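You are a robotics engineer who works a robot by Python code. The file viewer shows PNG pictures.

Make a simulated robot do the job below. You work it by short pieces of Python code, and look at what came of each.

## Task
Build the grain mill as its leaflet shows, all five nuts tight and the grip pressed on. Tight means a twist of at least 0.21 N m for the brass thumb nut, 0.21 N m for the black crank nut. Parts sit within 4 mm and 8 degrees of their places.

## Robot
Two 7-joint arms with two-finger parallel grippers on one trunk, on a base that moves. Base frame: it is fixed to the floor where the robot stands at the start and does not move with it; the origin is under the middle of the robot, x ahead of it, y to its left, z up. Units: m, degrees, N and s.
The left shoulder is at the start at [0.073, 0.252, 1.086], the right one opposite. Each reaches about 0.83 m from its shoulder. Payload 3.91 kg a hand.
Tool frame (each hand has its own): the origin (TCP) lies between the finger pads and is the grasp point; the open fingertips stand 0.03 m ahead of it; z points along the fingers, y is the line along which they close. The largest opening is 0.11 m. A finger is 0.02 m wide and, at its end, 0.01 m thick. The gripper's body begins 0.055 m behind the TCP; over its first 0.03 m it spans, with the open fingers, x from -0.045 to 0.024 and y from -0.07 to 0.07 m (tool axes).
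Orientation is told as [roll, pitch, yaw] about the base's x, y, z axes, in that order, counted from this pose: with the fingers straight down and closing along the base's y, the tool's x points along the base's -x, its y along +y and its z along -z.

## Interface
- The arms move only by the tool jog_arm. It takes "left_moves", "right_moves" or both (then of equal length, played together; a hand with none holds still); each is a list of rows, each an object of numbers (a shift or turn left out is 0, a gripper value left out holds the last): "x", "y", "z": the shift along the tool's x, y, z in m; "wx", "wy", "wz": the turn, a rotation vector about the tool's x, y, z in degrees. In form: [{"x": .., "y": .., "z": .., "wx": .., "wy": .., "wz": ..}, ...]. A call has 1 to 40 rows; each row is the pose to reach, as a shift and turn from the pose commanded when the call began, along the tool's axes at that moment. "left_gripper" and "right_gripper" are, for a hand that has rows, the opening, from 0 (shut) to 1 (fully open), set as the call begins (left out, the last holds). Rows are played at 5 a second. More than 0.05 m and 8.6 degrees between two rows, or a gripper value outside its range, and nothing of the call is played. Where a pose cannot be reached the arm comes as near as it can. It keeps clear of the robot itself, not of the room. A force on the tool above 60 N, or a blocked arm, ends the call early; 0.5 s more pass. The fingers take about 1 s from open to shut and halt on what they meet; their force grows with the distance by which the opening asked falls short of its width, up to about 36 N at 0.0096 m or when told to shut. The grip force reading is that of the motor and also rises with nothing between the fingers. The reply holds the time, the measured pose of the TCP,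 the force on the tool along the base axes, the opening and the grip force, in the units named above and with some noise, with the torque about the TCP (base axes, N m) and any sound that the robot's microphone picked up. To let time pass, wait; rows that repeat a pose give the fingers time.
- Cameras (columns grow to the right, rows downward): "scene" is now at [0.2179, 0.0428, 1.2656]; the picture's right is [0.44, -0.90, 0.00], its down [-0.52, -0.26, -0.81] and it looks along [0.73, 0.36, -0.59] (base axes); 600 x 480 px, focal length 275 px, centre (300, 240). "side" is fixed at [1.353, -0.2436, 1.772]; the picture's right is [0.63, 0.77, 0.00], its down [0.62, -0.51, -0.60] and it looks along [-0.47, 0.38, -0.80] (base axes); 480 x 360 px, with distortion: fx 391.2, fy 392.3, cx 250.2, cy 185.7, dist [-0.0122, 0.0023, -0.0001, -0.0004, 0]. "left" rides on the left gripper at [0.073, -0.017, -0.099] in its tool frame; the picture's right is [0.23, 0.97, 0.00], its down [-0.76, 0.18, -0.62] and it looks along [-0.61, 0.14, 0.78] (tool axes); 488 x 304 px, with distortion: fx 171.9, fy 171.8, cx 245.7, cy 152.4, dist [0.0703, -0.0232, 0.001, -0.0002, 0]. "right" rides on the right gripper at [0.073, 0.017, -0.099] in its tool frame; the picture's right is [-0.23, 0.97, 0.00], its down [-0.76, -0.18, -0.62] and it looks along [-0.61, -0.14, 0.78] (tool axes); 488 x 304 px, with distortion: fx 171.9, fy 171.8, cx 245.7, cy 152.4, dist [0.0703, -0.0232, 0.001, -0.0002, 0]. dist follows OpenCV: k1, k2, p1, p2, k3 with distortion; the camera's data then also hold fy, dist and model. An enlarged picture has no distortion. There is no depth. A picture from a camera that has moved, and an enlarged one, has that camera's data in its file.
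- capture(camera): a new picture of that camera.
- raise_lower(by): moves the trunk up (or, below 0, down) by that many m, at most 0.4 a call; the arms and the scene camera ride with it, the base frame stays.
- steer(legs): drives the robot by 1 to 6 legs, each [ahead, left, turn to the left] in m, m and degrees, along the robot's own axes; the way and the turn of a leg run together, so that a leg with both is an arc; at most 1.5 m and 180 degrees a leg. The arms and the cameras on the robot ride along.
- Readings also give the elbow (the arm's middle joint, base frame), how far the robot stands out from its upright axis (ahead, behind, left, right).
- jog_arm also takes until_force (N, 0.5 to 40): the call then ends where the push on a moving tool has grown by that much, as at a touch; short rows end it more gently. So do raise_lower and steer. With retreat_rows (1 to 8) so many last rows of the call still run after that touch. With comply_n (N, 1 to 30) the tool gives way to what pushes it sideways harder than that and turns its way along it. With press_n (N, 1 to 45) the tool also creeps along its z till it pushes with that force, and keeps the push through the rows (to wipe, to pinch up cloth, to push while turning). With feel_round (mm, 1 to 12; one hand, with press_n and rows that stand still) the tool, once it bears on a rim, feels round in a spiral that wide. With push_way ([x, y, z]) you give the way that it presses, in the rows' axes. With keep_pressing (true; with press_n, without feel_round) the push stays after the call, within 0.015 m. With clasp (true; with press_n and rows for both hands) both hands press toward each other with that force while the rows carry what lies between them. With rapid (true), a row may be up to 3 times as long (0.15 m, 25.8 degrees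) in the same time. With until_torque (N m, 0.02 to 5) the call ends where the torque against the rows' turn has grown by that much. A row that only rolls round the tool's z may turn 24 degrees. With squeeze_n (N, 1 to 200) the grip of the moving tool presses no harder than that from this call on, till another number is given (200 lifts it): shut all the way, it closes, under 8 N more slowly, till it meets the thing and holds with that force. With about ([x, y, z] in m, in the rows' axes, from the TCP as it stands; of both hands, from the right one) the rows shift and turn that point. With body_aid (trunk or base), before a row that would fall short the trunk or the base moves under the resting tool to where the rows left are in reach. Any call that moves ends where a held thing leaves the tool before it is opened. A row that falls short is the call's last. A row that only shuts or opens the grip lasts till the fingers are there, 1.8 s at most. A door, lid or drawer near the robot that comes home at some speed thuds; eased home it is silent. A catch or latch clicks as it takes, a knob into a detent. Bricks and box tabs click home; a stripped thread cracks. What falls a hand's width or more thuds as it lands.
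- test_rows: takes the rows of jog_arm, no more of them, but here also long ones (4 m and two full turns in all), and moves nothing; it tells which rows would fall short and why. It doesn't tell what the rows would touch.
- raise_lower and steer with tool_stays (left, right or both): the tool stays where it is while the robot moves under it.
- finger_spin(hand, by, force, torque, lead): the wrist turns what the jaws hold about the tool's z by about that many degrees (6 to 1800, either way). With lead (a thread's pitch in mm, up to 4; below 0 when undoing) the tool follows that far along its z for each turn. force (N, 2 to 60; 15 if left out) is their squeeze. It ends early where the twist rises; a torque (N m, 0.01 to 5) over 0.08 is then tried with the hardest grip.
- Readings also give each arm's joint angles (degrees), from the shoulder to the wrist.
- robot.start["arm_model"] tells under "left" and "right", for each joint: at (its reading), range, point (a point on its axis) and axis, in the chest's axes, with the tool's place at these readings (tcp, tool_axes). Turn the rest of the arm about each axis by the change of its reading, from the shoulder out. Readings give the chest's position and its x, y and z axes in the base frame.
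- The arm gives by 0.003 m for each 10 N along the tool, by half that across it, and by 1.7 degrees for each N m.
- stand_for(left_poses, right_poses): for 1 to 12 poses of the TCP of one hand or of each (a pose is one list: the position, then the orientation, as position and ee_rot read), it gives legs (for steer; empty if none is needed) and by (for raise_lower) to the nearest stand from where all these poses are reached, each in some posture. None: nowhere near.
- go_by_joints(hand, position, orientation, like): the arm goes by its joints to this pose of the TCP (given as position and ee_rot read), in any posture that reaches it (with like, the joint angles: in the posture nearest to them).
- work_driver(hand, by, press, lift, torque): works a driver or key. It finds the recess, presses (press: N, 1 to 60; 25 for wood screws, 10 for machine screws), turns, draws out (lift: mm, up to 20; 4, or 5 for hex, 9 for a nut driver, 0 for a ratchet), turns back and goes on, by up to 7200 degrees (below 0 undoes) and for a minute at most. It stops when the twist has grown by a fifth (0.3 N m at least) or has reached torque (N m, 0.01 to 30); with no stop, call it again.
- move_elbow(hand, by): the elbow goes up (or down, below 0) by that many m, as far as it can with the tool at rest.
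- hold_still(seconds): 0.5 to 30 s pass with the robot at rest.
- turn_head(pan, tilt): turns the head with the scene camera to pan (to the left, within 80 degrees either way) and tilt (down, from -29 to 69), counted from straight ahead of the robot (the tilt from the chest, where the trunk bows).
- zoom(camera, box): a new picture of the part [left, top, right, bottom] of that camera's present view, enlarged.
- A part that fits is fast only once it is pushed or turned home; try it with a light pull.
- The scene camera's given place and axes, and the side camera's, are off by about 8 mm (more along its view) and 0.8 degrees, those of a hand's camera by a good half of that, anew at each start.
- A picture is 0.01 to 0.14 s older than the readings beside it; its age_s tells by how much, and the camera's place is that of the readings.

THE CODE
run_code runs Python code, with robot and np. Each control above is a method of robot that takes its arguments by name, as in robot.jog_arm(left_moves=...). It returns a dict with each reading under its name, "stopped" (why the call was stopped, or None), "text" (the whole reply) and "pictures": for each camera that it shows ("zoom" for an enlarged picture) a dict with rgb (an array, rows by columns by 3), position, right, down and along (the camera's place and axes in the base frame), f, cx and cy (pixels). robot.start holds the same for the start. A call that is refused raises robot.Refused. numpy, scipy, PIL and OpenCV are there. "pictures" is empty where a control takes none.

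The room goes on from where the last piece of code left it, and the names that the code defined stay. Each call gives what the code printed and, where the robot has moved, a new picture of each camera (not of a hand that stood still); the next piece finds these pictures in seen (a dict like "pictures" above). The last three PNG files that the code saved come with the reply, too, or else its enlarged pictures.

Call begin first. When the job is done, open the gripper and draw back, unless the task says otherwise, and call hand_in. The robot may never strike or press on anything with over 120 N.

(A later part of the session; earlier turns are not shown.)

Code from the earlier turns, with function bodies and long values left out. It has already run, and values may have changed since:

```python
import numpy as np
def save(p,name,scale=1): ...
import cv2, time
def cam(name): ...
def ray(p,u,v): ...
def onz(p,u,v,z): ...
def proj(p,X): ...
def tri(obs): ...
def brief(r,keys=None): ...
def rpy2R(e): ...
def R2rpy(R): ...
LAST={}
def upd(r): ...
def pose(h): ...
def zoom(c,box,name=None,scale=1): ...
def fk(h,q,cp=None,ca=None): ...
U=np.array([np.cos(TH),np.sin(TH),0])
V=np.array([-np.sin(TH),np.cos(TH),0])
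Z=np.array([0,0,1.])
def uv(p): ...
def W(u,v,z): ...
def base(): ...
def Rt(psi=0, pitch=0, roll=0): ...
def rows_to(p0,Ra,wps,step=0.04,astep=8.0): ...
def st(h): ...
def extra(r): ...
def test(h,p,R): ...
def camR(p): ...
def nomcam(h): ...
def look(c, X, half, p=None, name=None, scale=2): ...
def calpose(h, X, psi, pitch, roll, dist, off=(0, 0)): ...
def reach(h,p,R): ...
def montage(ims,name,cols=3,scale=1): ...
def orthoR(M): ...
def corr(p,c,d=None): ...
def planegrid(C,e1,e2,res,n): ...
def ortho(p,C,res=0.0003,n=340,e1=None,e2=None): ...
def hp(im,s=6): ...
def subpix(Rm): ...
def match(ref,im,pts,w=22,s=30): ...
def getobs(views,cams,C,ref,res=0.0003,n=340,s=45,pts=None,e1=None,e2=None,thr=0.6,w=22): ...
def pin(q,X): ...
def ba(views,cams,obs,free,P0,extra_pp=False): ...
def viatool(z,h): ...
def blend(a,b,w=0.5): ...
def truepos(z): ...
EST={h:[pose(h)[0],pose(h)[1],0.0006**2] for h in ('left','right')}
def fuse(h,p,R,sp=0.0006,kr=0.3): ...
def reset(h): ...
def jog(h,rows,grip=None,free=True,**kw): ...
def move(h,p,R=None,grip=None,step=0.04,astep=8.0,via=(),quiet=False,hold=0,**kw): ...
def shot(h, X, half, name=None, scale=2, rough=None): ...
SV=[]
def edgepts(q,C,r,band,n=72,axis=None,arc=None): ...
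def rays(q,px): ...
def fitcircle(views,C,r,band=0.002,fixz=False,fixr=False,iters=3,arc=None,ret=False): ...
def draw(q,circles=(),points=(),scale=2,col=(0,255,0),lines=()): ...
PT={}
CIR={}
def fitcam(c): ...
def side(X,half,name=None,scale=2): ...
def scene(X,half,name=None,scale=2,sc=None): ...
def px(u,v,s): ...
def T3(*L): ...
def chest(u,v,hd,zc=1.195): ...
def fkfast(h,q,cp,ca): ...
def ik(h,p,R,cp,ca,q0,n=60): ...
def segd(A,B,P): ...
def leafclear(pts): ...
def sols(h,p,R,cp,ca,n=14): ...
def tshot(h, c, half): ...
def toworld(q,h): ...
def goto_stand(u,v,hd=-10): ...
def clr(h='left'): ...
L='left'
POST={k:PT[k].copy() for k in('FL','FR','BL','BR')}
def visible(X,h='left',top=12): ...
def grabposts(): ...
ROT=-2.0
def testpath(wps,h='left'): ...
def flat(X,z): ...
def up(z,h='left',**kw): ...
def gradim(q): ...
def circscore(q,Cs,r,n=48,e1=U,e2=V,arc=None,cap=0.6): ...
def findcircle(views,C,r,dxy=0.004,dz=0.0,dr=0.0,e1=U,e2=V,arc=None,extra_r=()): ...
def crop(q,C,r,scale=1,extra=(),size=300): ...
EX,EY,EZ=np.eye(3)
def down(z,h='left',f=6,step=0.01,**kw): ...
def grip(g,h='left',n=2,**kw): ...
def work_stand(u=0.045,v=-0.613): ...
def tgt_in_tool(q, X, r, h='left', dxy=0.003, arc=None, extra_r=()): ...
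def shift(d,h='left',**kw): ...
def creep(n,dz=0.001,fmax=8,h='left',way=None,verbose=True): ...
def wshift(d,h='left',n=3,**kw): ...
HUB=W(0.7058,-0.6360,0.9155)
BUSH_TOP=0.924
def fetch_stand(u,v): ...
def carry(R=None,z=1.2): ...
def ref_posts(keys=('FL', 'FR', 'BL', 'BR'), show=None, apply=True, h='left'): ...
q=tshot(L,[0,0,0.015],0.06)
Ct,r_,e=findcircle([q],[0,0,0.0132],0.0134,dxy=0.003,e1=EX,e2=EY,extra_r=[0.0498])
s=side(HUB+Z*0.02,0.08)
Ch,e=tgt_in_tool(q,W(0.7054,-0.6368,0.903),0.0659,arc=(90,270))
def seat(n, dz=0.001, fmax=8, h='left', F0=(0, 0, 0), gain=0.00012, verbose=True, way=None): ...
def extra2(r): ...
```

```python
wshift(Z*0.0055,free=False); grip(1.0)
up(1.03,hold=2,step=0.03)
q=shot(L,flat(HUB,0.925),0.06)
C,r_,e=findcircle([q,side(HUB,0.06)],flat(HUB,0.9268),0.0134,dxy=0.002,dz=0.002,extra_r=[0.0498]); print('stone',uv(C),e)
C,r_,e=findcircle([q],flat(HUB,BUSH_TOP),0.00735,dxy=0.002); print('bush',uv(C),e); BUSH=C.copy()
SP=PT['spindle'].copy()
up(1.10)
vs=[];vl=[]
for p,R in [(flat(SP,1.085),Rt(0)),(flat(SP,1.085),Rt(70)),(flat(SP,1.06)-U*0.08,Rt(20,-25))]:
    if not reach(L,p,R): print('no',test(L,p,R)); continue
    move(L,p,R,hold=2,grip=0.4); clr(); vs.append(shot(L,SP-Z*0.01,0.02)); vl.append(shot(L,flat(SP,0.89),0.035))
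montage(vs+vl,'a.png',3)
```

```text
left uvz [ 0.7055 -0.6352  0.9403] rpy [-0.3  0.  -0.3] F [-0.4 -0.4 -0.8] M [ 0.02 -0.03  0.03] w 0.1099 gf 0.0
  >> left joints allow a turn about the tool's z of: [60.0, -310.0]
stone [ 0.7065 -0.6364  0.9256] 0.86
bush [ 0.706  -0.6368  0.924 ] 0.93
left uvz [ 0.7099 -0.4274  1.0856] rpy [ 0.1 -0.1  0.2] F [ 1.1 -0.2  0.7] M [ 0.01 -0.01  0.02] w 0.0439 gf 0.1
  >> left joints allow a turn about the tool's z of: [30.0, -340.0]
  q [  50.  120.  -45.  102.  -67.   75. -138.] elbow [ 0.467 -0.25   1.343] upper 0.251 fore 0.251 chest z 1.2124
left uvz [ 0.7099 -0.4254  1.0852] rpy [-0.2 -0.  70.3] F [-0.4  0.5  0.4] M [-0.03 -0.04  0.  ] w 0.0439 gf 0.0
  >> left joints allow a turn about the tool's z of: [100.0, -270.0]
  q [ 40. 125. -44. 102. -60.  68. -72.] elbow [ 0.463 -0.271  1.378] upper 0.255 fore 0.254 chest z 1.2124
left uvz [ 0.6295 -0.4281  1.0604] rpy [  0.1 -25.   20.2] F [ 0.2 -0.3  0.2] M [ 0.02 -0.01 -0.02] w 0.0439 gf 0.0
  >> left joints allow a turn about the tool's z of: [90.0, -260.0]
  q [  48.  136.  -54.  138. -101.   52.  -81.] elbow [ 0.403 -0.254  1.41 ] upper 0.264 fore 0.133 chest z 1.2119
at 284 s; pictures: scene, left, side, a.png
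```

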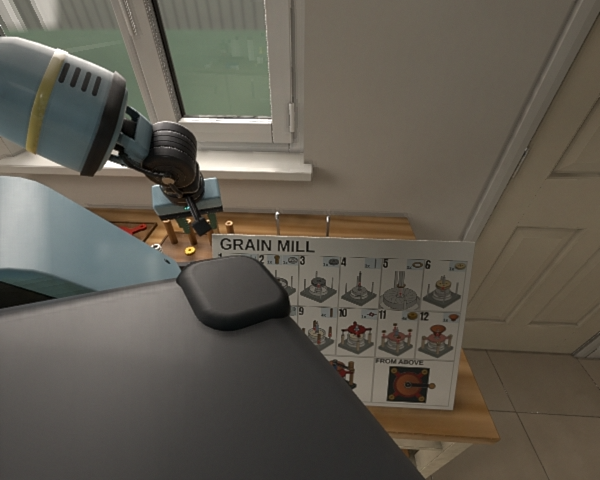

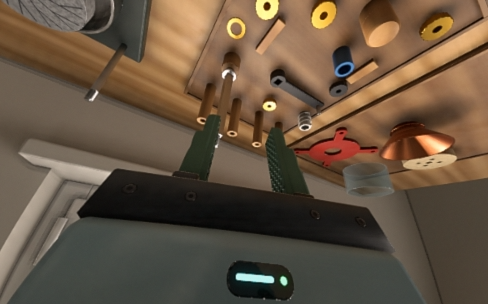

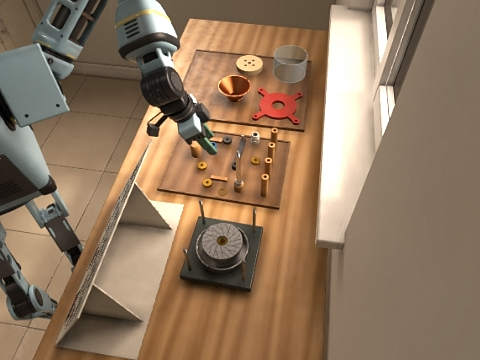

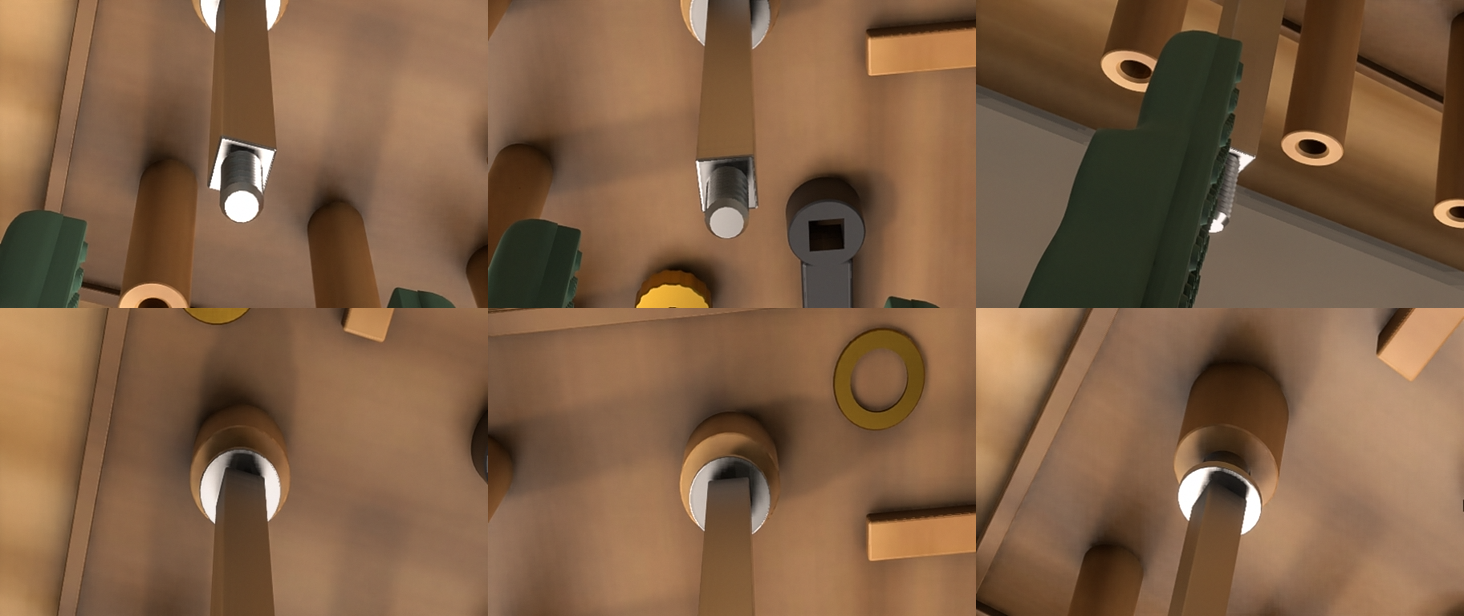

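```python
Ct,r_,e=findcircle(vs[:2],SP,0.00305,dxy=0.002,dz=0.003); print('top',uv(Ct),e)
Cc,rc,e=findcircle(vl,flat(SP,0.897),0.011,dxy=0.002,dz=0.008,dr=0.001); print('collar',uv(Cc),rc*2000,e)
X,e=tri([(vs[0],221,138),(vs[1],270,207)]); print(uv(X),e)
X2,e=tri([(vs[0],221,138),(vs[1],266,157)]); print(uv(X2),e)
def sqscore(views,C,a,ang,n=10):
    tot=0
    for q in views:
        gx,gy=gradim(q); P_=[];T_=[]
        for k in range(4):
            t=np.radians(ang+90*k); d=np.cos(t)*U+np.sin(t)*V; e=-np.sin(t)*U+np.cos(t)*V
            X=C+a*d+np.linspace(-0.85,0.85,n)[:,None]*a*e; p=pin(q,X)[0]; T=p[-1]-p[0]; T/=np.linalg.norm(T); P_.append(p); T_.append(np.tile(T,(n,1)))
        p=np.concatenate(P_).astype(np.float32);T=np.concatenate(T_)
        a_=cv2.remap(gx,p[None,:,0],p[None,:,1],cv2.INTER_LINEAR)[0]; b_=cv2.remap(gy,p[None,:,0],p[None,:,1],cv2.INTER_LINEAR)[0]
        gn=np.linalg.norm(a_*T[:,1,None]-b_*T[:,0,None],axis=-1); gt=np.linalg.norm(a_*T[:,0,None]+b_*T[:,1,None],axis=-1)
        tot+=np.tanh(np.maximum(gn-gt,0)/0.9).mean()
    return tot/len(views)
from scipy.optimize import differential_evolution
def findsquare(views,C,a,ang=(-45,45),dxy=0.0015,dz=1e-6,da=0.0003):
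    s=differential_evolution(lambda x:-sqscore(views,C+W(*x[:3]),a+x[3],x[4]),[(-dxy,dxy),(-dxy,dxy),(-dz,dz),(-da,da),ang],seed=1,popsize=20,maxiter=70,tol=1e-3,polish=False)
    x=s.x; return C+W(*x[:3]),a+x[3],x[4],round(-s.fun,2)
def sqlines(C,a,ang):
    P_=[C+a*2**.5*(np.cos(np.radians(ang+45+90*k))*U+np.sin(np.radians(ang+45+90*k))*V) for k in range(5)]; return list(zip(P_[:-1],P_[1:]))
Cs,a_,ang,e=findsquare(vs[:2],flat(Ct,1.004),0.0052,dz=0.004,da=0.0006); print('square',uv(Cs),a_*2000,ang,e)
montage([draw(q,[(Ct,0.00305)],lines=sqlines(Cs,a_,ang),scale=2)[180:520,320:660] for q in vs[:2]]+[crop(q,Cc,rc,2,size=340) for q in vl],'a.png',5)
```

```text
top [ 0.7092 -0.425   1.0208] 1.0
collar [ 0.7091 -0.4252  0.8966] 21.699999999999996 0.72
[ 0.7011 -0.429   1.0193] [0.0032, 0.0032]
[ 0.7035 -0.4303  1.0065] [0.0002, 0.0002]
square [ 0.7095 -0.4248  1.004 ] 10.119264031801594 1.5085113294010477 0.75
at 284 s; pictures: a.png
```

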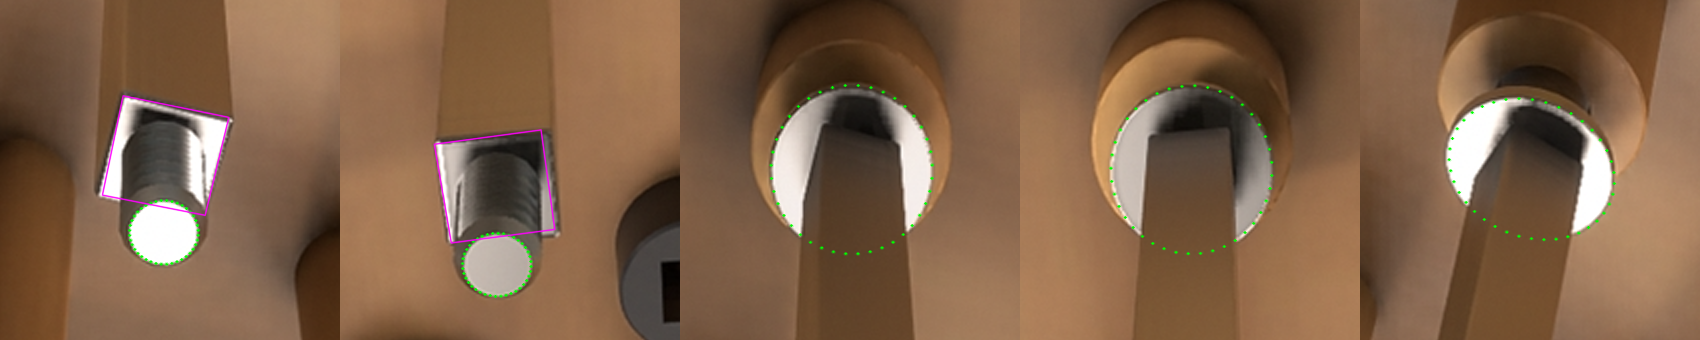

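```python
SP=W(0.7093,-0.4250,1.0208)
move(L,flat(SP,1.075),Rt(1.5),grip=0.28,via=[(flat(SP,1.08)-U*0.05,Rt(10,-10))],quiet=True,hold=1)
q=tshot(L,[0,0,0.054],0.02); Ch,e=tgt_in_tool(q,SP,0.00305); print(Ch*1000,e)
assert e>0.6
move(L,flat(SP,0.998),step=0.01,until_force=4)
q=tshot(L,[0,0,-0.02],0.02); Ch,e=tgt_in_tool(q,SP,0.00305); print(Ch*1000,e)
q2=tshot(L,[0,0,0.09],0.03); Ch2,e=tgt_in_tool(q2,flat(SP,0.8966),0.0109,arc=(60,300)); print(Ch2*1000,e)
montage([q,q2],'a.png',2)
```

```text
[-0.7011  0.3652 53.5997] 1.0
left uvz [ 0.7093 -0.4246  0.9978] rpy [ 0.  -0.2  1.4] F [-1.1 -0.1 -0.2] M [-0.01 -0.    0.  ] w 0.031 gf 0.0
  >> left joints allow a turn about the tool's z of: [40.0, -360.0]
[ -0.0428   0.3649 -22.9078] 1.0
[  1.135    0.2903 101.2906] 0.99
at 289 s; pictures: scene, left, side, a.png
```

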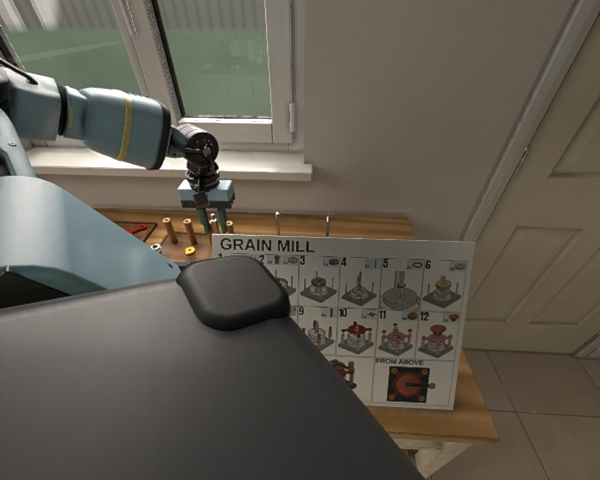

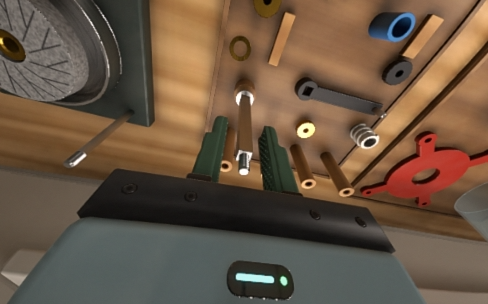

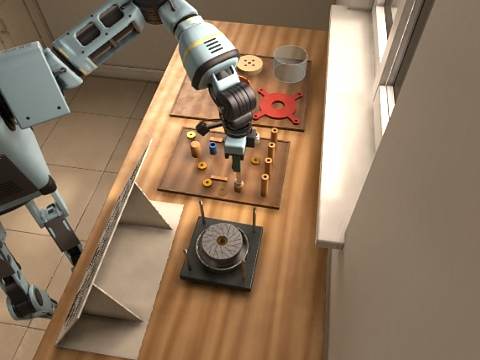

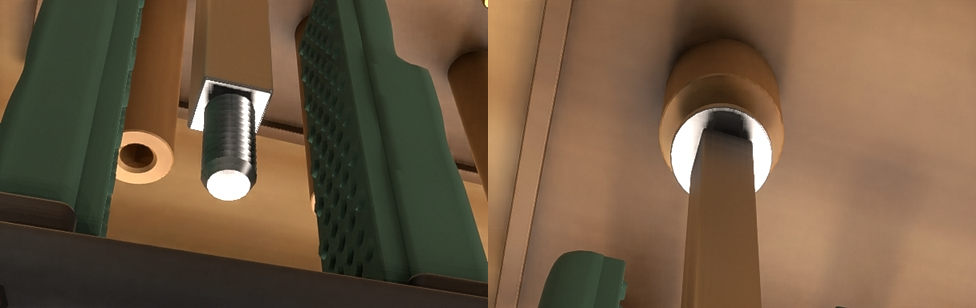

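```python
shift([0,0.0003,0]); grip(0,n=3)
up(1.015,step=0.004,hold=1); st(L); s1=side(flat(SP,0.89),0.04)
up(1.06,step=0.006,hold=2); st(L); s2=side(flat(SP,0.90),0.05)
q2=tshot(L,[0,0,0.11],0.03); Cc,r_,e=findcircle([q2],[0.001,0,0.1013],0.0109,dxy=0.003,e1=EX,e2=EY,arc=(-120,120)); print(Cc*1000,e)
montage([s1,s2,q2],'a.png',3)
```

```text
left uvz [ 0.7092 -0.4247  0.9983] rpy [-0.1 -0.2  1.4] F [ 0.1 -0.1 -0.3] M [-0.06 -0.    0.02] w 0.0106 gf 36.0
  >> left joints allow a turn about the tool's z of: [40.0, -360.0]
left uvz [ 0.7092 -0.4234  1.0153] rpy [ 0.  -0.2  1.4] F [ 0.6  0.5 -1.2] M [-0.03  0.03  0.01] w 0.0106 gf 35.6
left uvz [ 0.7098 -0.4237  1.0604] rpy [ 0.  -0.2  1.4] F [-0.5  0.7 -1.5] M [-0.01  0.01  0.01] w 0.0106 gf 35.8
[  0.4   0.1 101.3] 0.99
at 294 s; pictures: scene, left, side, a.png
```

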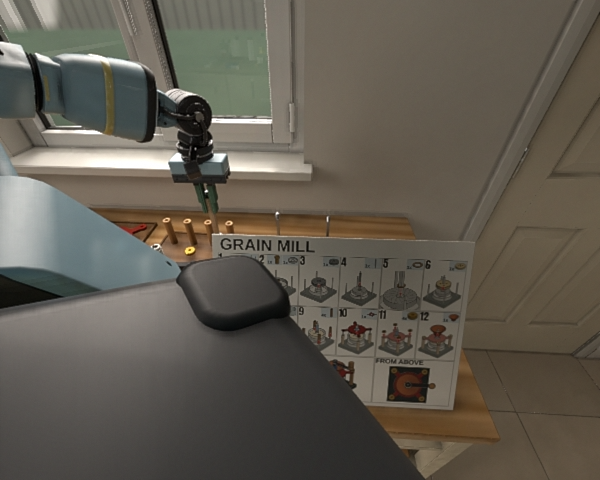

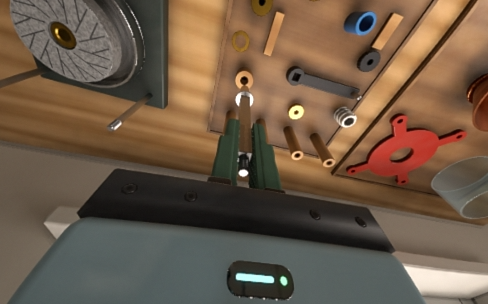

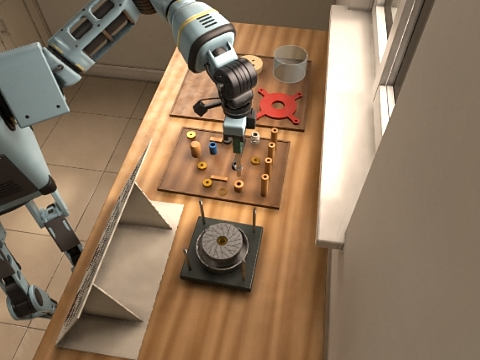

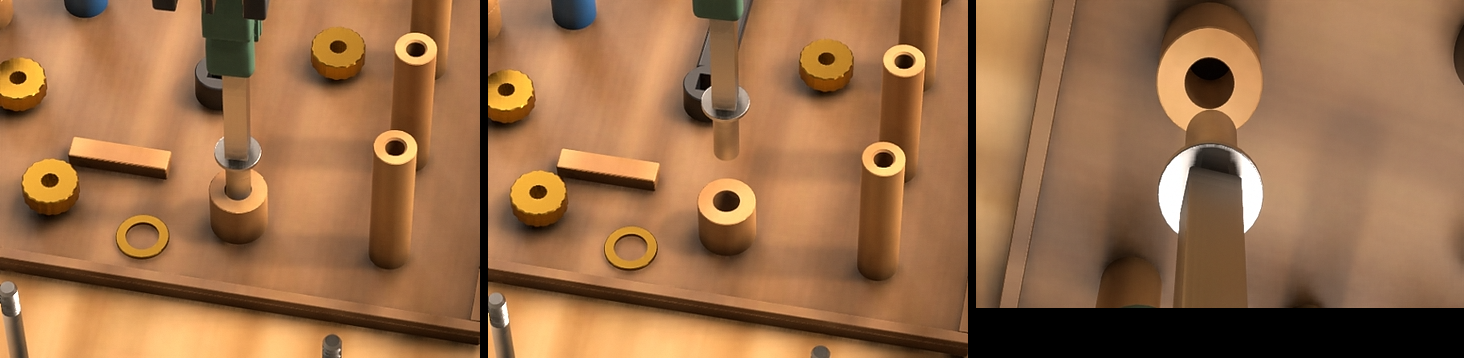

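```python
HUB=W(0.7058,-0.6363,0.9155)
up(1.17,step=0.03); move(L,flat(HUB,1.17),Rt(ROT),quiet=True,step=0.03)
move(L,flat(HUB,1.078),hold=2,step=0.02); clr()
q=tshot(L,[0,0,0.135],0.03)
Cc,r_,e=findcircle([q],[0.001,0,0.1013],0.0109,dxy=0.003,e1=EX,e2=EY,arc=(-120,120)); print('collar',Cc*1000,e)
Cb,r_,e=findcircle([q],[Cc[0],Cc[1],0.1395],0.006,dxy=0.001,dz=0.002,e1=EX,e2=EY,arc=(-80,80)); print('foot',Cb*1000,e)
Ch,e=tgt_in_tool(q,flat(HUB,BUSH_TOP),0.00735,arc=(60,300)); print('bush',Ch*1000,e)
s=side(flat(HUB,0.94),0.04); montage([q,s],'a.png',2)
```

```text
left uvz [ 0.7063 -0.6346  1.0768] rpy [ 0.   0.  -1.6] F [-0.   0.1 -1.1] M [ 0.03  0.02 -0.01] w 0.0106 gf 35.9
  >> left joints allow a turn about the tool's z of: [50.0, -310.0]
  q [  -5.  125.    6.   98.  -58.   67. -120.] elbow [ 0.546 -0.394  1.373] upper 0.219 fore 0.231 chest z 1.2124
collar [  0.3   0.2 101.3] 0.93
foot [ -0.4   0.3 141.5] 0.78
bush [  0.3712  -0.2403 153.315 ] 0.84
at 299 s; pictures: scene, left, side, a.png
```

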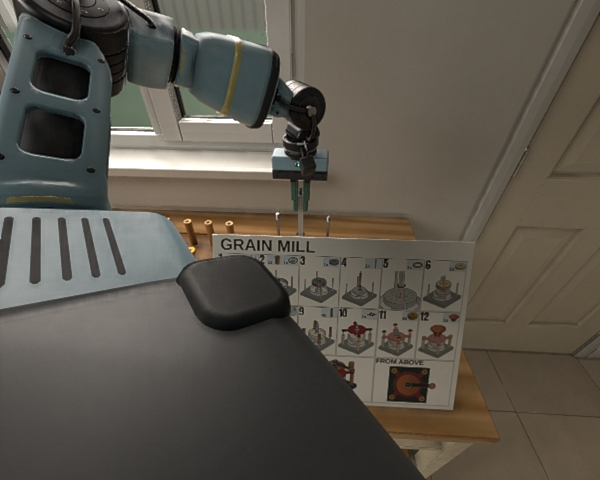

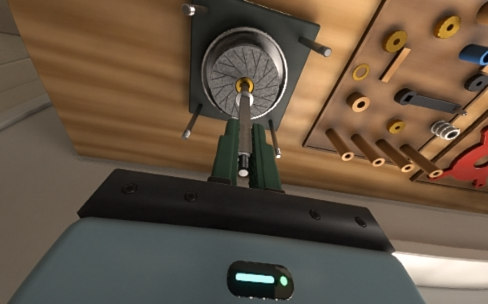

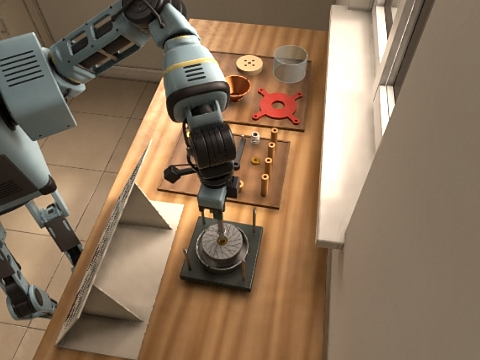

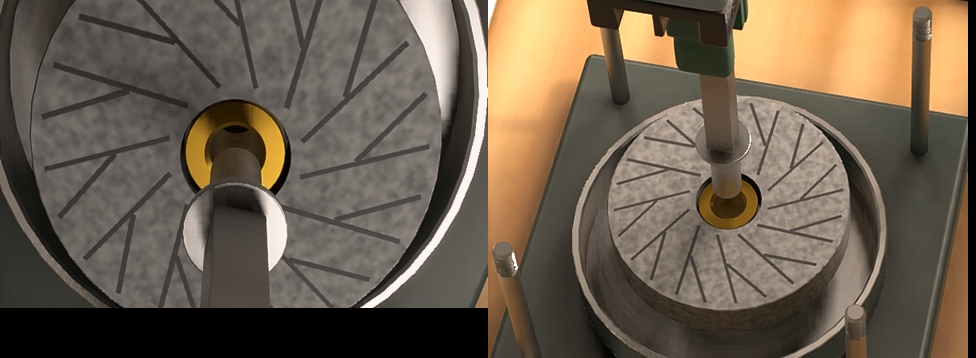

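```python
shift([0.0001,-0.0004,0])
r=down(1.024,f=4,step=0.005)
r=seat(8,fmax=10,F0=(0,0,-1.2))
```

```text
STOPPED: stopped in row 11 (left hand): the force on the tool changed by as much as was asked; the commanded pose now lies on the row's line, as far along as the tool got
left uvz [ 0.7064 -0.6361  1.0285] rpy [ 0.1  0.1 -1.6] F [-1.  -0.6  0. ] M [ 0.01  0.01 -0.04] w 0.0106 gf 35.8
  >> left joints allow a turn about the tool's z of: [60.0, -310.0] | stopped in row 11 (left hand): the force on the tool changed by as much as was asked; the commanded pose now lies on the row's line, as far along as the tool got
  cmd [ 0.7063 -0.6361  1.0275] meas [ 0.7064 -0.6361  1.0285] F [-0.5 -0.8  1.6] M [ 0.04 -0.01 -0.04] 0.0106
  cmd [ 0.7063 -0.6362  1.0265] meas [ 0.7062 -0.6362  1.0285] F [0.3 1.1 5.4] M [ 0.04 -0.01 -0.01] 0.0106
  cmd [ 0.7063 -0.636   1.0255] meas [ 0.7062 -0.6362  1.0284] F [0.2 0.7 7.3] M [ 0.08 -0.03  0.02] 0.0106
  cmd [ 0.7063 -0.636   1.0245] meas [ 0.706  -0.6364  1.0284] F [-0.1  0.5  7.9] M [ 0.1  -0.01  0.04] 0.0106
off by [-1.  -0.8  5.2]
  cmd [ 0.7063 -0.636   1.0235] meas [ 0.7053 -0.6368  1.0287] F [-1.   1.9 12.2] M [ 0.18 -0.07  0.03] 0.0106
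at 306 s; pictures: scene, left, side
```

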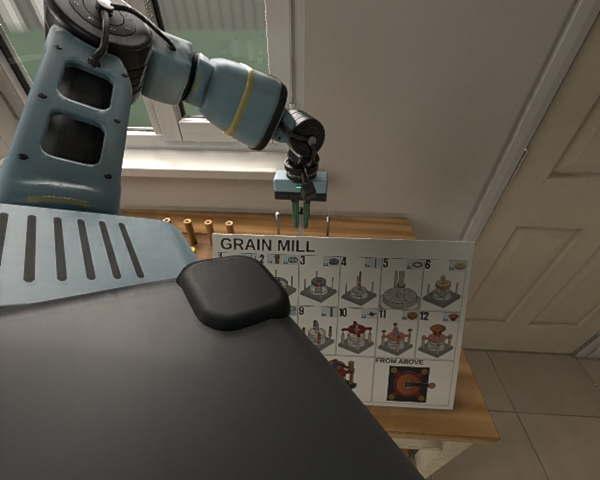

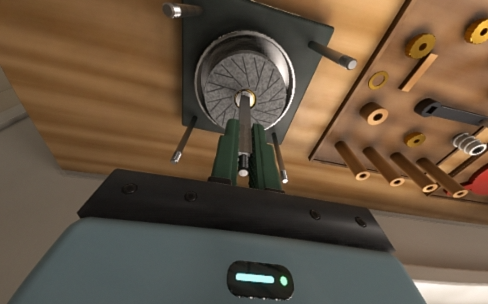

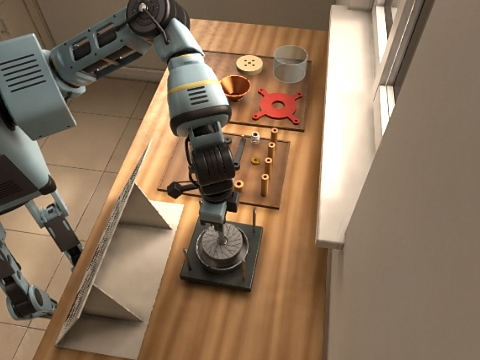

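```python
wshift(Z*0.0045,free=False); grip(0.3)
up(1.12,hold=2,step=0.03)
q=shot(L,flat(HUB,1.04),0.02); 
SPT,r_,e=findcircle([q],flat(HUB,1.0512),0.00305,dxy=0.003); print('spindle top',uv(SPT),e)
Cs,a_,ang,e=findsquare([q],flat(SPT,1.0345),0.0051,ang=(-20,20)); print('square',uv(Cs),a_*2000,ang,e)
WA=CIR['washer'][0].copy()
move(L,flat(WA,1.12),Rt(90),quiet=True)
move(L,flat(WA,0.95),hold=2,step=0.03); clr()
a=shot(L,WA,0.04); s=side(WA,0.04)
C,r_,e=findcircle([a,s,SV[1][1],SV[0][0]],WA,0.0125,dxy=0.002,dz=0.002,dr=0.0008); print(uv(C),r_*2000,e)
Ci,ri,e=findcircle([a],C,0.008,dxy=0.002,dr=0.0008); print(uv(Ci),ri*2000,e)
montage([draw(a,[(C,r_),(Ci,ri)],scale=1),s],'a.png',2)
```

```text
left uvz [ 0.7063 -0.6367  1.028 ] rpy [ 0.  -0.2 -1.6] F [ 0.1  1.4 -0.4] M [ 0.01  0.01 -0.01] w 0.0327 gf 0.0
  >> left joints allow a turn about the tool's z of: [60.0, -310.0]
spindle top [ 0.7062 -0.6368  1.0512] 1.0
square [ 0.7062 -0.6366  1.0345] 10.088684747453323 1.0647735474447773 0.76
left uvz [ 0.6629 -0.4443  0.9502] rpy [ 0.1  0.2 89.6] F [-0.2 -0.7  1. ] M [-0.01  0.02 -0.01] w 0.0327 gf 0.2
  >> left joints allow a turn about the tool's z of: [130.0, -280.0]
  q [ 28. 120. -50. 114. -71.  45. -40.] elbow [ 0.5   -0.29   1.352] upper 0.24 fore 0.154 chest z 1.2117
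[ 0.6644 -0.443   0.8597] 26.3 0.82
[ 0.665  -0.4423  0.8597] 16.620000000000005 0.85
at 314 s; pictures: scene, left, side, a.png
```

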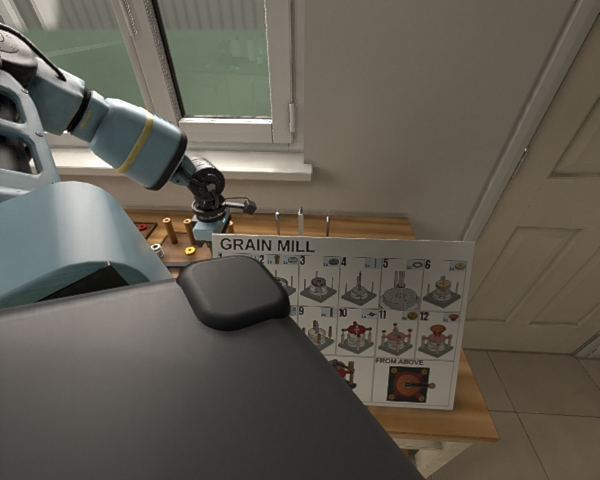

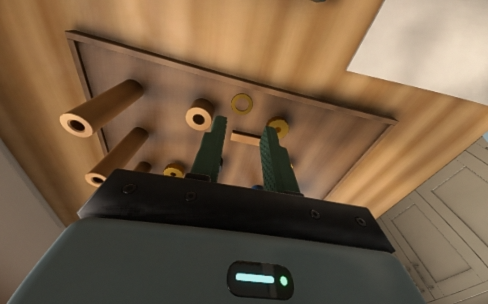

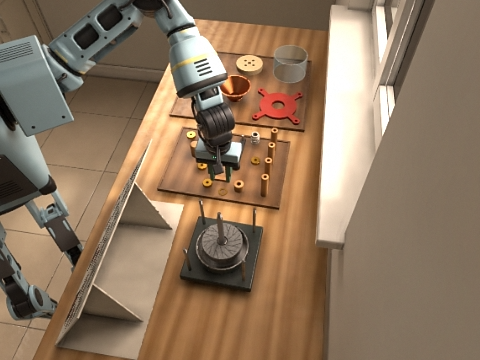

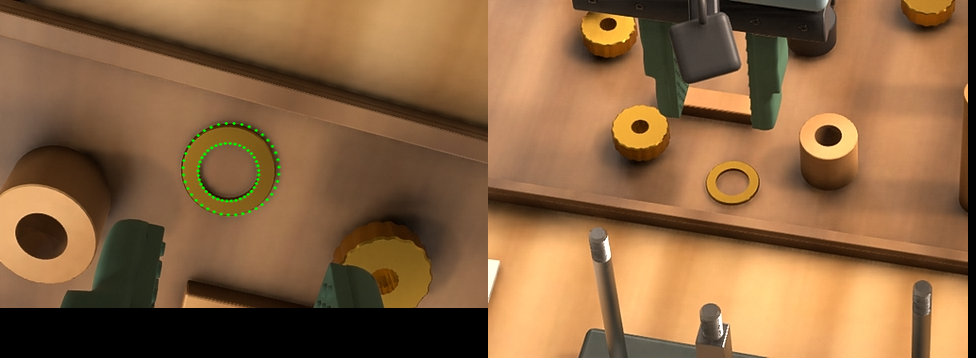

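```python
WA=W(0.6650,-0.4425,0.8597)
move(L,flat(WA,0.905),Rt(90),step=0.02,until_force=4,quiet=True)
q=tshot(L,[0,0,0.045],0.025); Ch,e=tgt_in_tool(q,WA,0.0083,extra_r=[0.013]); print(Ch*1000,e)
assert e>0.5
shift([Ch[0],Ch[1],0])
down(0.884,f=3,step=0.003); clr()
q=tshot(L,[0,0,0.028],0.025); Ch,e=tgt_in_tool(q,WA,0.0083,extra_r=[0.013]); print(Ch*1000,e)
save(q,'a.png',1.5)
```

```text
[ 0.3253  0.2564 45.1558] 0.89
STOPPED: stopped in row 7 (left hand): the force on the tool changed by as much as was asked; the commanded pose now lies on the row's line, as far along as the tool got
left uvz [ 0.6654 -0.4417  0.888 ] rpy [ 0.1  0.2 89.6] F [-0.1 -0.6 -0.3] M [-0.03 -0.02  0.  ] w 0.0327 gf 0.0
  >> left joints allow a turn about the tool's z of: [130.0, -310.0] | stopped in row 7 (left hand): the force on the tool changed by as much as was asked; the commanded pose now lies on the row's line, as far along as the tool got
  q [ 22. 112. -50. 110. -79.  40. -35.] elbow [ 0.525 -0.292  1.308] upper 0.221 fore 0.148 chest z 1.2116
[ 0.2365  0.021  28.3011] 0.89
at 318 s; pictures: scene, left, side, a.png
```

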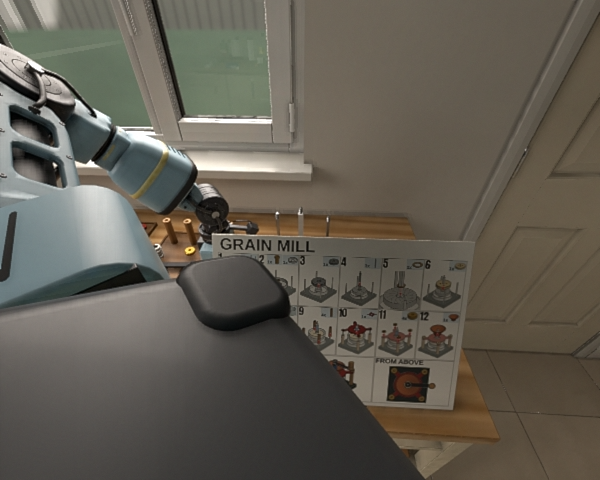

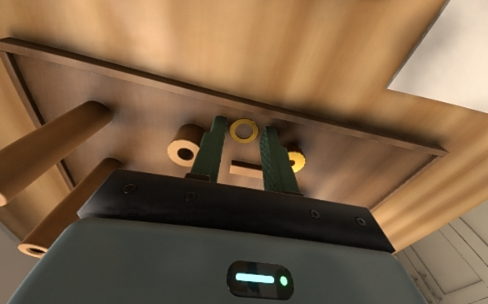

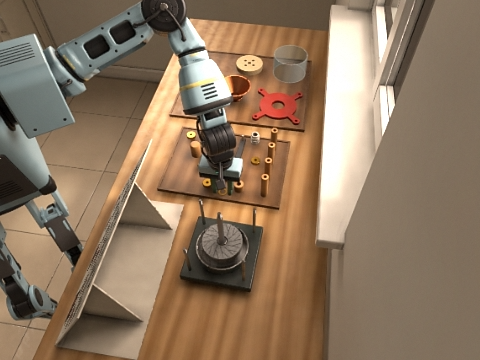

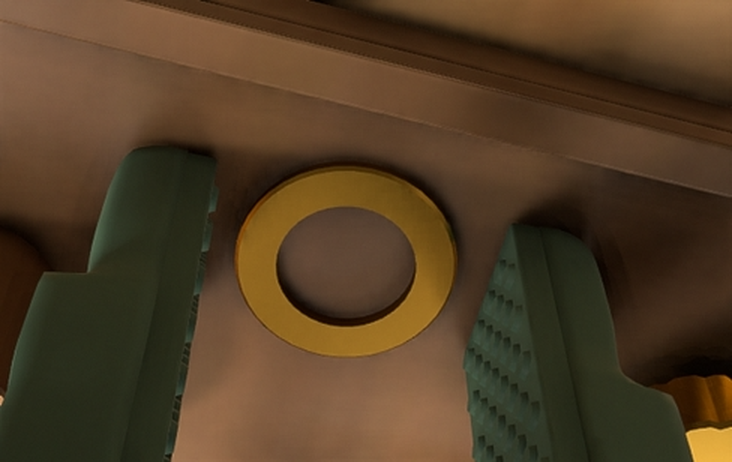

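```python
wshift(-Z*0.0002,free=False); st(L)
grip(0,squeeze_n=12,n=4)
up(0.92,step=0.008,hold=1); st(L)
q=tshot(L,[0,0,0.028],0.025); Ct,r_,e=findcircle([q],[0,0,0.0282],0.0083,dxy=0.003,e1=EX,e2=EY,extra_r=[0.013]); print(Ct*1000,e)
s=side(EST[L][0]-Z*0.03,0.04)
montage([draw(q,scale=1),s],'a.png',2)
```

```text
left uvz [ 0.6654 -0.4417  0.888 ] rpy [ 0.1  0.2 89.6] F [-0.6  0.2 -0.2] M [-0.03  0.03  0.  ] w 0.0327 gf 0.1
left uvz [ 0.6656 -0.4417  0.888 ] rpy [ 0.1  0.2 89.6] F [-0.3  0.4  0.3] M [-0.01  0.02  0.01] w 0.0236 gf 9.5
  >> left joints allow a turn about the tool's z of: [130.0, -310.0]
left uvz [ 0.6641 -0.4428  0.9192] rpy [ 0.1  0.2 89.6] F [-0.7 -0.3  0. ] M [-0.01  0.01  0.  ] w 0.0236 gf 9.8
[-0.2  0.3 28.2] 0.73
at 322 s; pictures: scene, left, side, a.png
```

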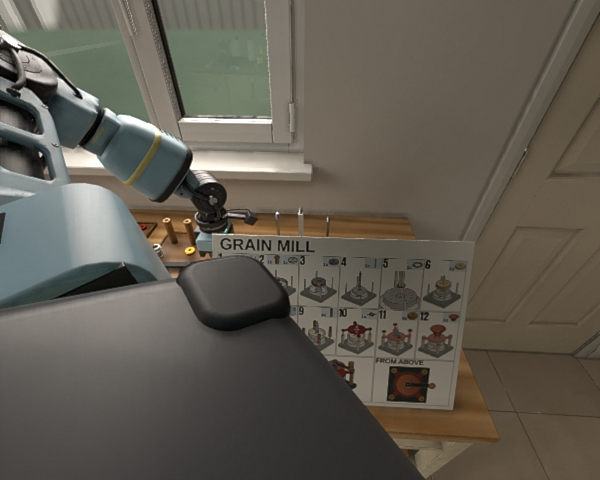

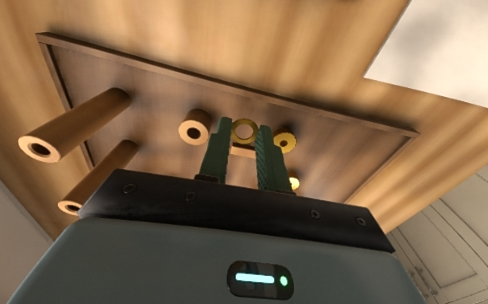

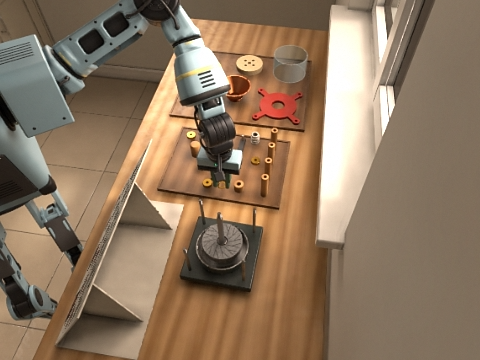

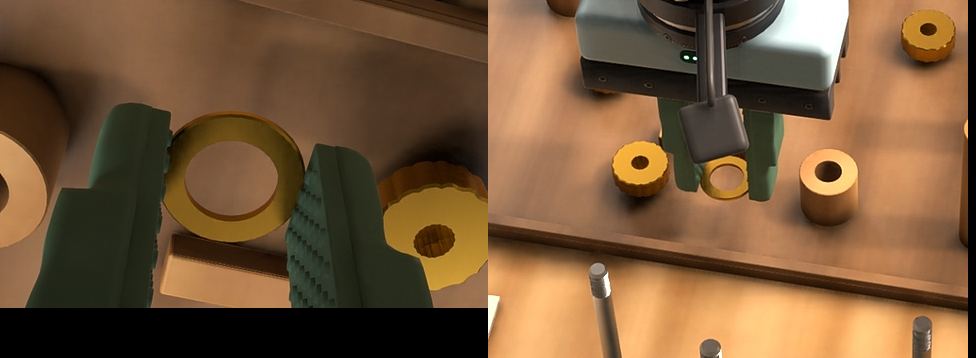

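```python
up(1.12,step=0.03); move(L,flat(SPT,1.12),Rt(0),quiet=True,step=0.03)
move(L,flat(SPT,1.087),hold=2,step=0.02); clr()
q=tshot(L,[0,0,0.03],0.02); Ct,r_,e=findcircle([q],[0,0,0.0282],0.0083,dxy=0.003,e1=EX,e2=EY,extra_r=[0.013]); print('washer',Ct*1000,e)
move(L,flat(SPT,1.0765),hold=2,step=0.005,until_force=3,quiet=True)
q2=tshot(L,[0,0,0.03],0.02); Ch,e=tgt_in_tool(q2,SPT,0.00305); print('tip',Ch*1000,e)
Ct,r_,e=findcircle([q2],[0,0,0.0282],0.0083,dxy=0.003,e1=EX,e2=EY,extra_r=[0.013]); print('washer',Ct*1000,e)
montage([q,q2],'a.png',2)
```

```text
left uvz [ 0.7066 -0.6371  1.0846] rpy [ 0.  -0.1  0.4] F [ 0.5  0.2 -0.1] M [0.01 0.01 0.02] w 0.0236 gf 9.6
  >> left joints allow a turn about the tool's z of: [60.0, -310.0]
  q [  -6.  122.   12.   97.  -62.   72. -116.] elbow [ 0.552 -0.383  1.357] upper 0.213 fore 0.23 chest z 1.212
washer [-0.5  0.4 28.2] 0.81
tip [ 0.912   0.2541 25.195 ] 1.0
washer [-0.5  0.4 28.2] 0.81
at 329 s; pictures: scene, left, side, a.png
```

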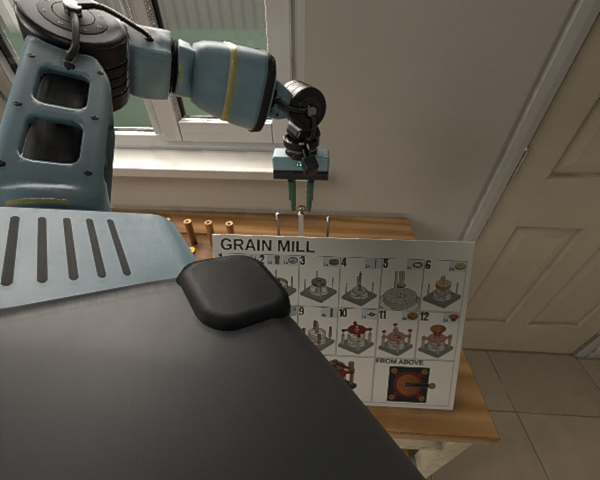

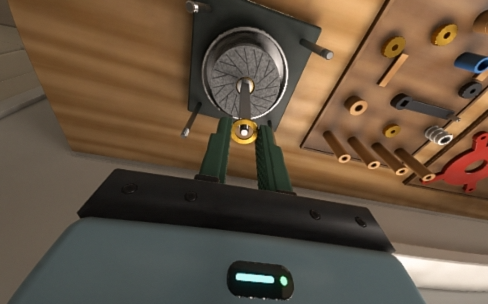

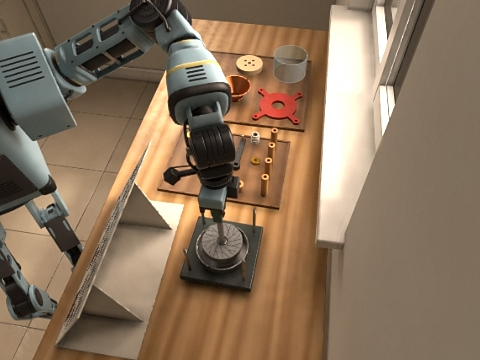

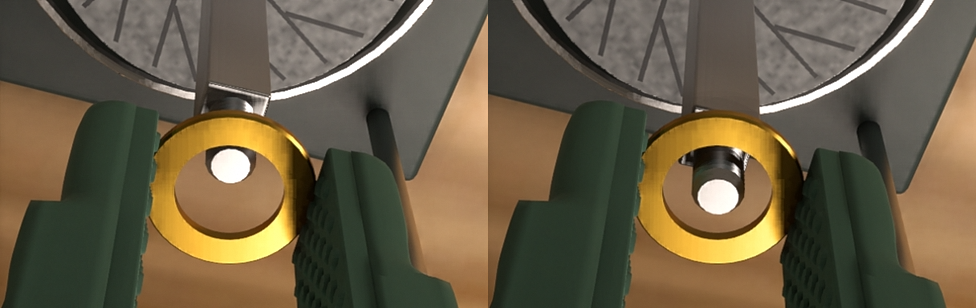

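```python
shift([0.0011,-0.0001,0])
move(L,flat(EST[L][0],1.0665),hold=2,step=0.004,until_force=2,quiet=True)
q=tshot(L,[0,0,0.025],0.02)
move(L,flat(EST[L][0],1.058),hold=1,step=0.002,until_force=2)
q2=tshot(L,[0,0,0.025],0.02)
montage([q,q2],'a.png',2)
```

```text
left uvz [ 0.7058 -0.6377  1.058 ] rpy [-0.1  0.   0.4] F [0.5 0.6 0.1] M [-0.02 -0.01 -0.01] w 0.0236 gf 9.7
  >> left joints allow a turn about the tool's z of: [60.0, -310.0]
at 332 s; pictures: scene, left, side, a.png
```

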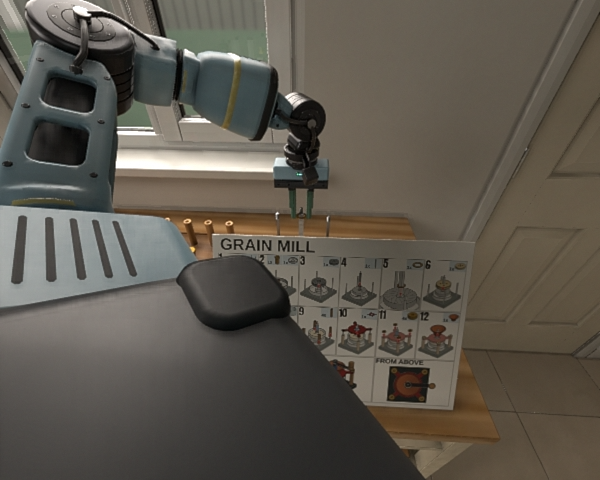

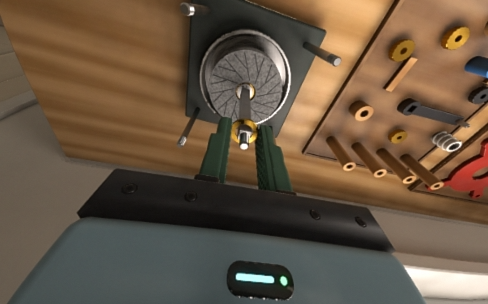

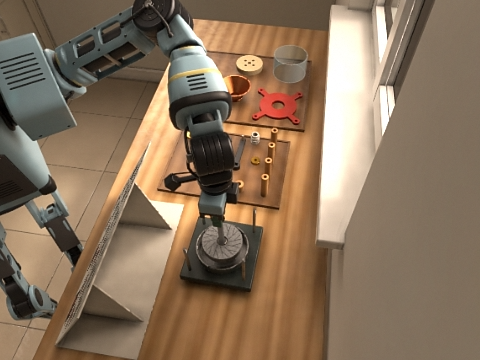

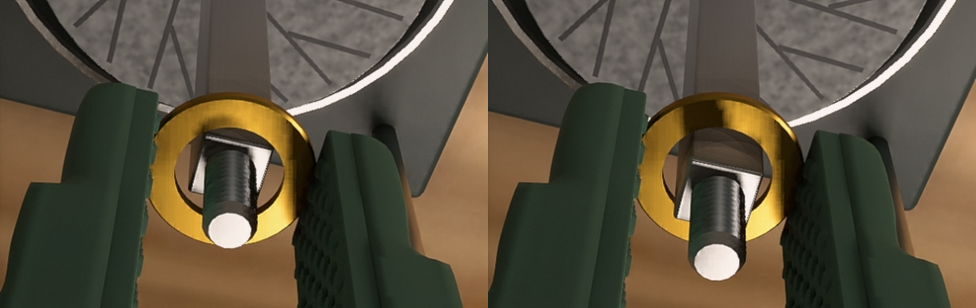

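```python
move(L,flat(EST[L][0],1.003),step=0.006,until_force=3)
r=move(L,flat(EST[L][0],0.990),step=0.002,until_force=2)
q=tshot(L,[0,0,0.0],0.05); save(q,'a.png')
```

```text
left uvz [ 0.706  -0.6351  1.0035] rpy [-0.1  0.   0.4] F [0.3 0.4 0. ] M [ 0.01 -0.02  0.01] w 0.0236 gf 10.1
  >> left joints allow a turn about the tool's z of: [60.0, -310.0]
STOPPED: stopped in row 5 (left hand): the force on the tool changed by as much as was asked; the commanded pose now lies on the row's line, as far along as the tool got
left uvz [ 0.706  -0.6365  0.9962] rpy [-0.1  0.   0.4] F [ 0.6 -0.1  0.1] M [ 0.   -0.01  0.  ] w 0.0236 gf 10.0
  >> left joints allow a turn about the tool's z of: [60.0, -310.0] | stopped in row 5 (left hand): the force on the tool changed by as much as was asked; the commanded pose now lies on the row's line, as far along as the tool got
at 336 s; pictures: scene, left, side, a.png
```

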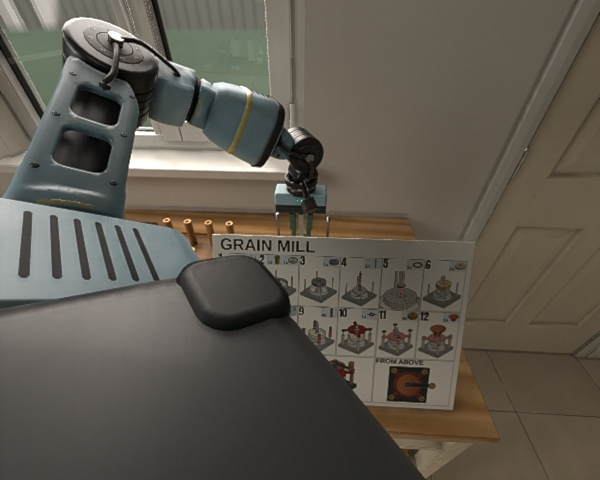

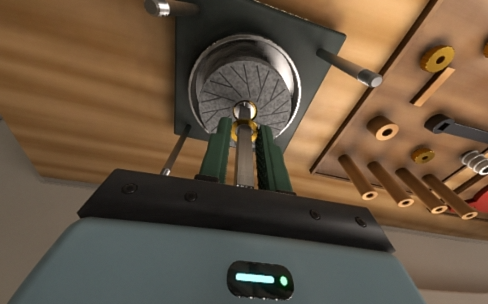

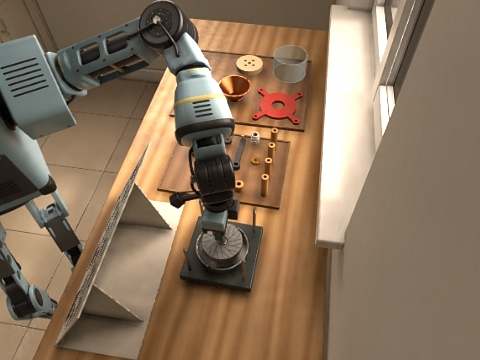

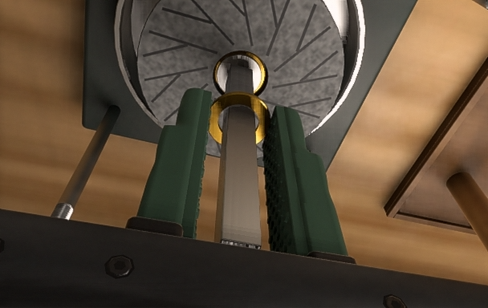

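```python
wshift(Z*0.001,n=1); grip(0.32,n=4)
up(1.12,hold=2,step=0.03)
q=shot(L,flat(HUB,0.93),0.03); s=side(flat(HUB,0.93),0.04)
C,r_,e=findcircle([q,s],flat(HUB,0.929),0.013,dxy=0.0015,dz=0.003); print('washer',uv(C),e)
q3=shot(L,flat(HUB,1.04),0.02); 
SPT,r_,e=findcircle([q3],flat(HUB,1.0512),0.00305,dxy=0.003); print('spindle top',uv(SPT),e)
Cs,a_,ang,e=findsquare([q3],flat(SPT,1.0345),0.0051,ang=(-20,20)); print('square',uv(Cs),a_*2000,ang,e)
montage([q,s],'a.png',2)
```

```text
left uvz [ 0.7054 -0.6369  0.997 ] rpy [0.4 0.  0.4] F [-0.3 -0.3  0.4] M [-0.01  0.01 -0.01] w 0.0357 gf 0.0
  >> left joints allow a turn about the tool's z of: [60.0, -310.0]
washer [ 0.7065 -0.6365  0.9264] 0.73
spindle top [ 0.7065 -0.6362  1.0512] 1.0
square [ 0.7065 -0.6361  1.0345] 9.957559681819792 0.9791606672070685 0.79
at 340 s; pictures: scene, left, side, a.png
```

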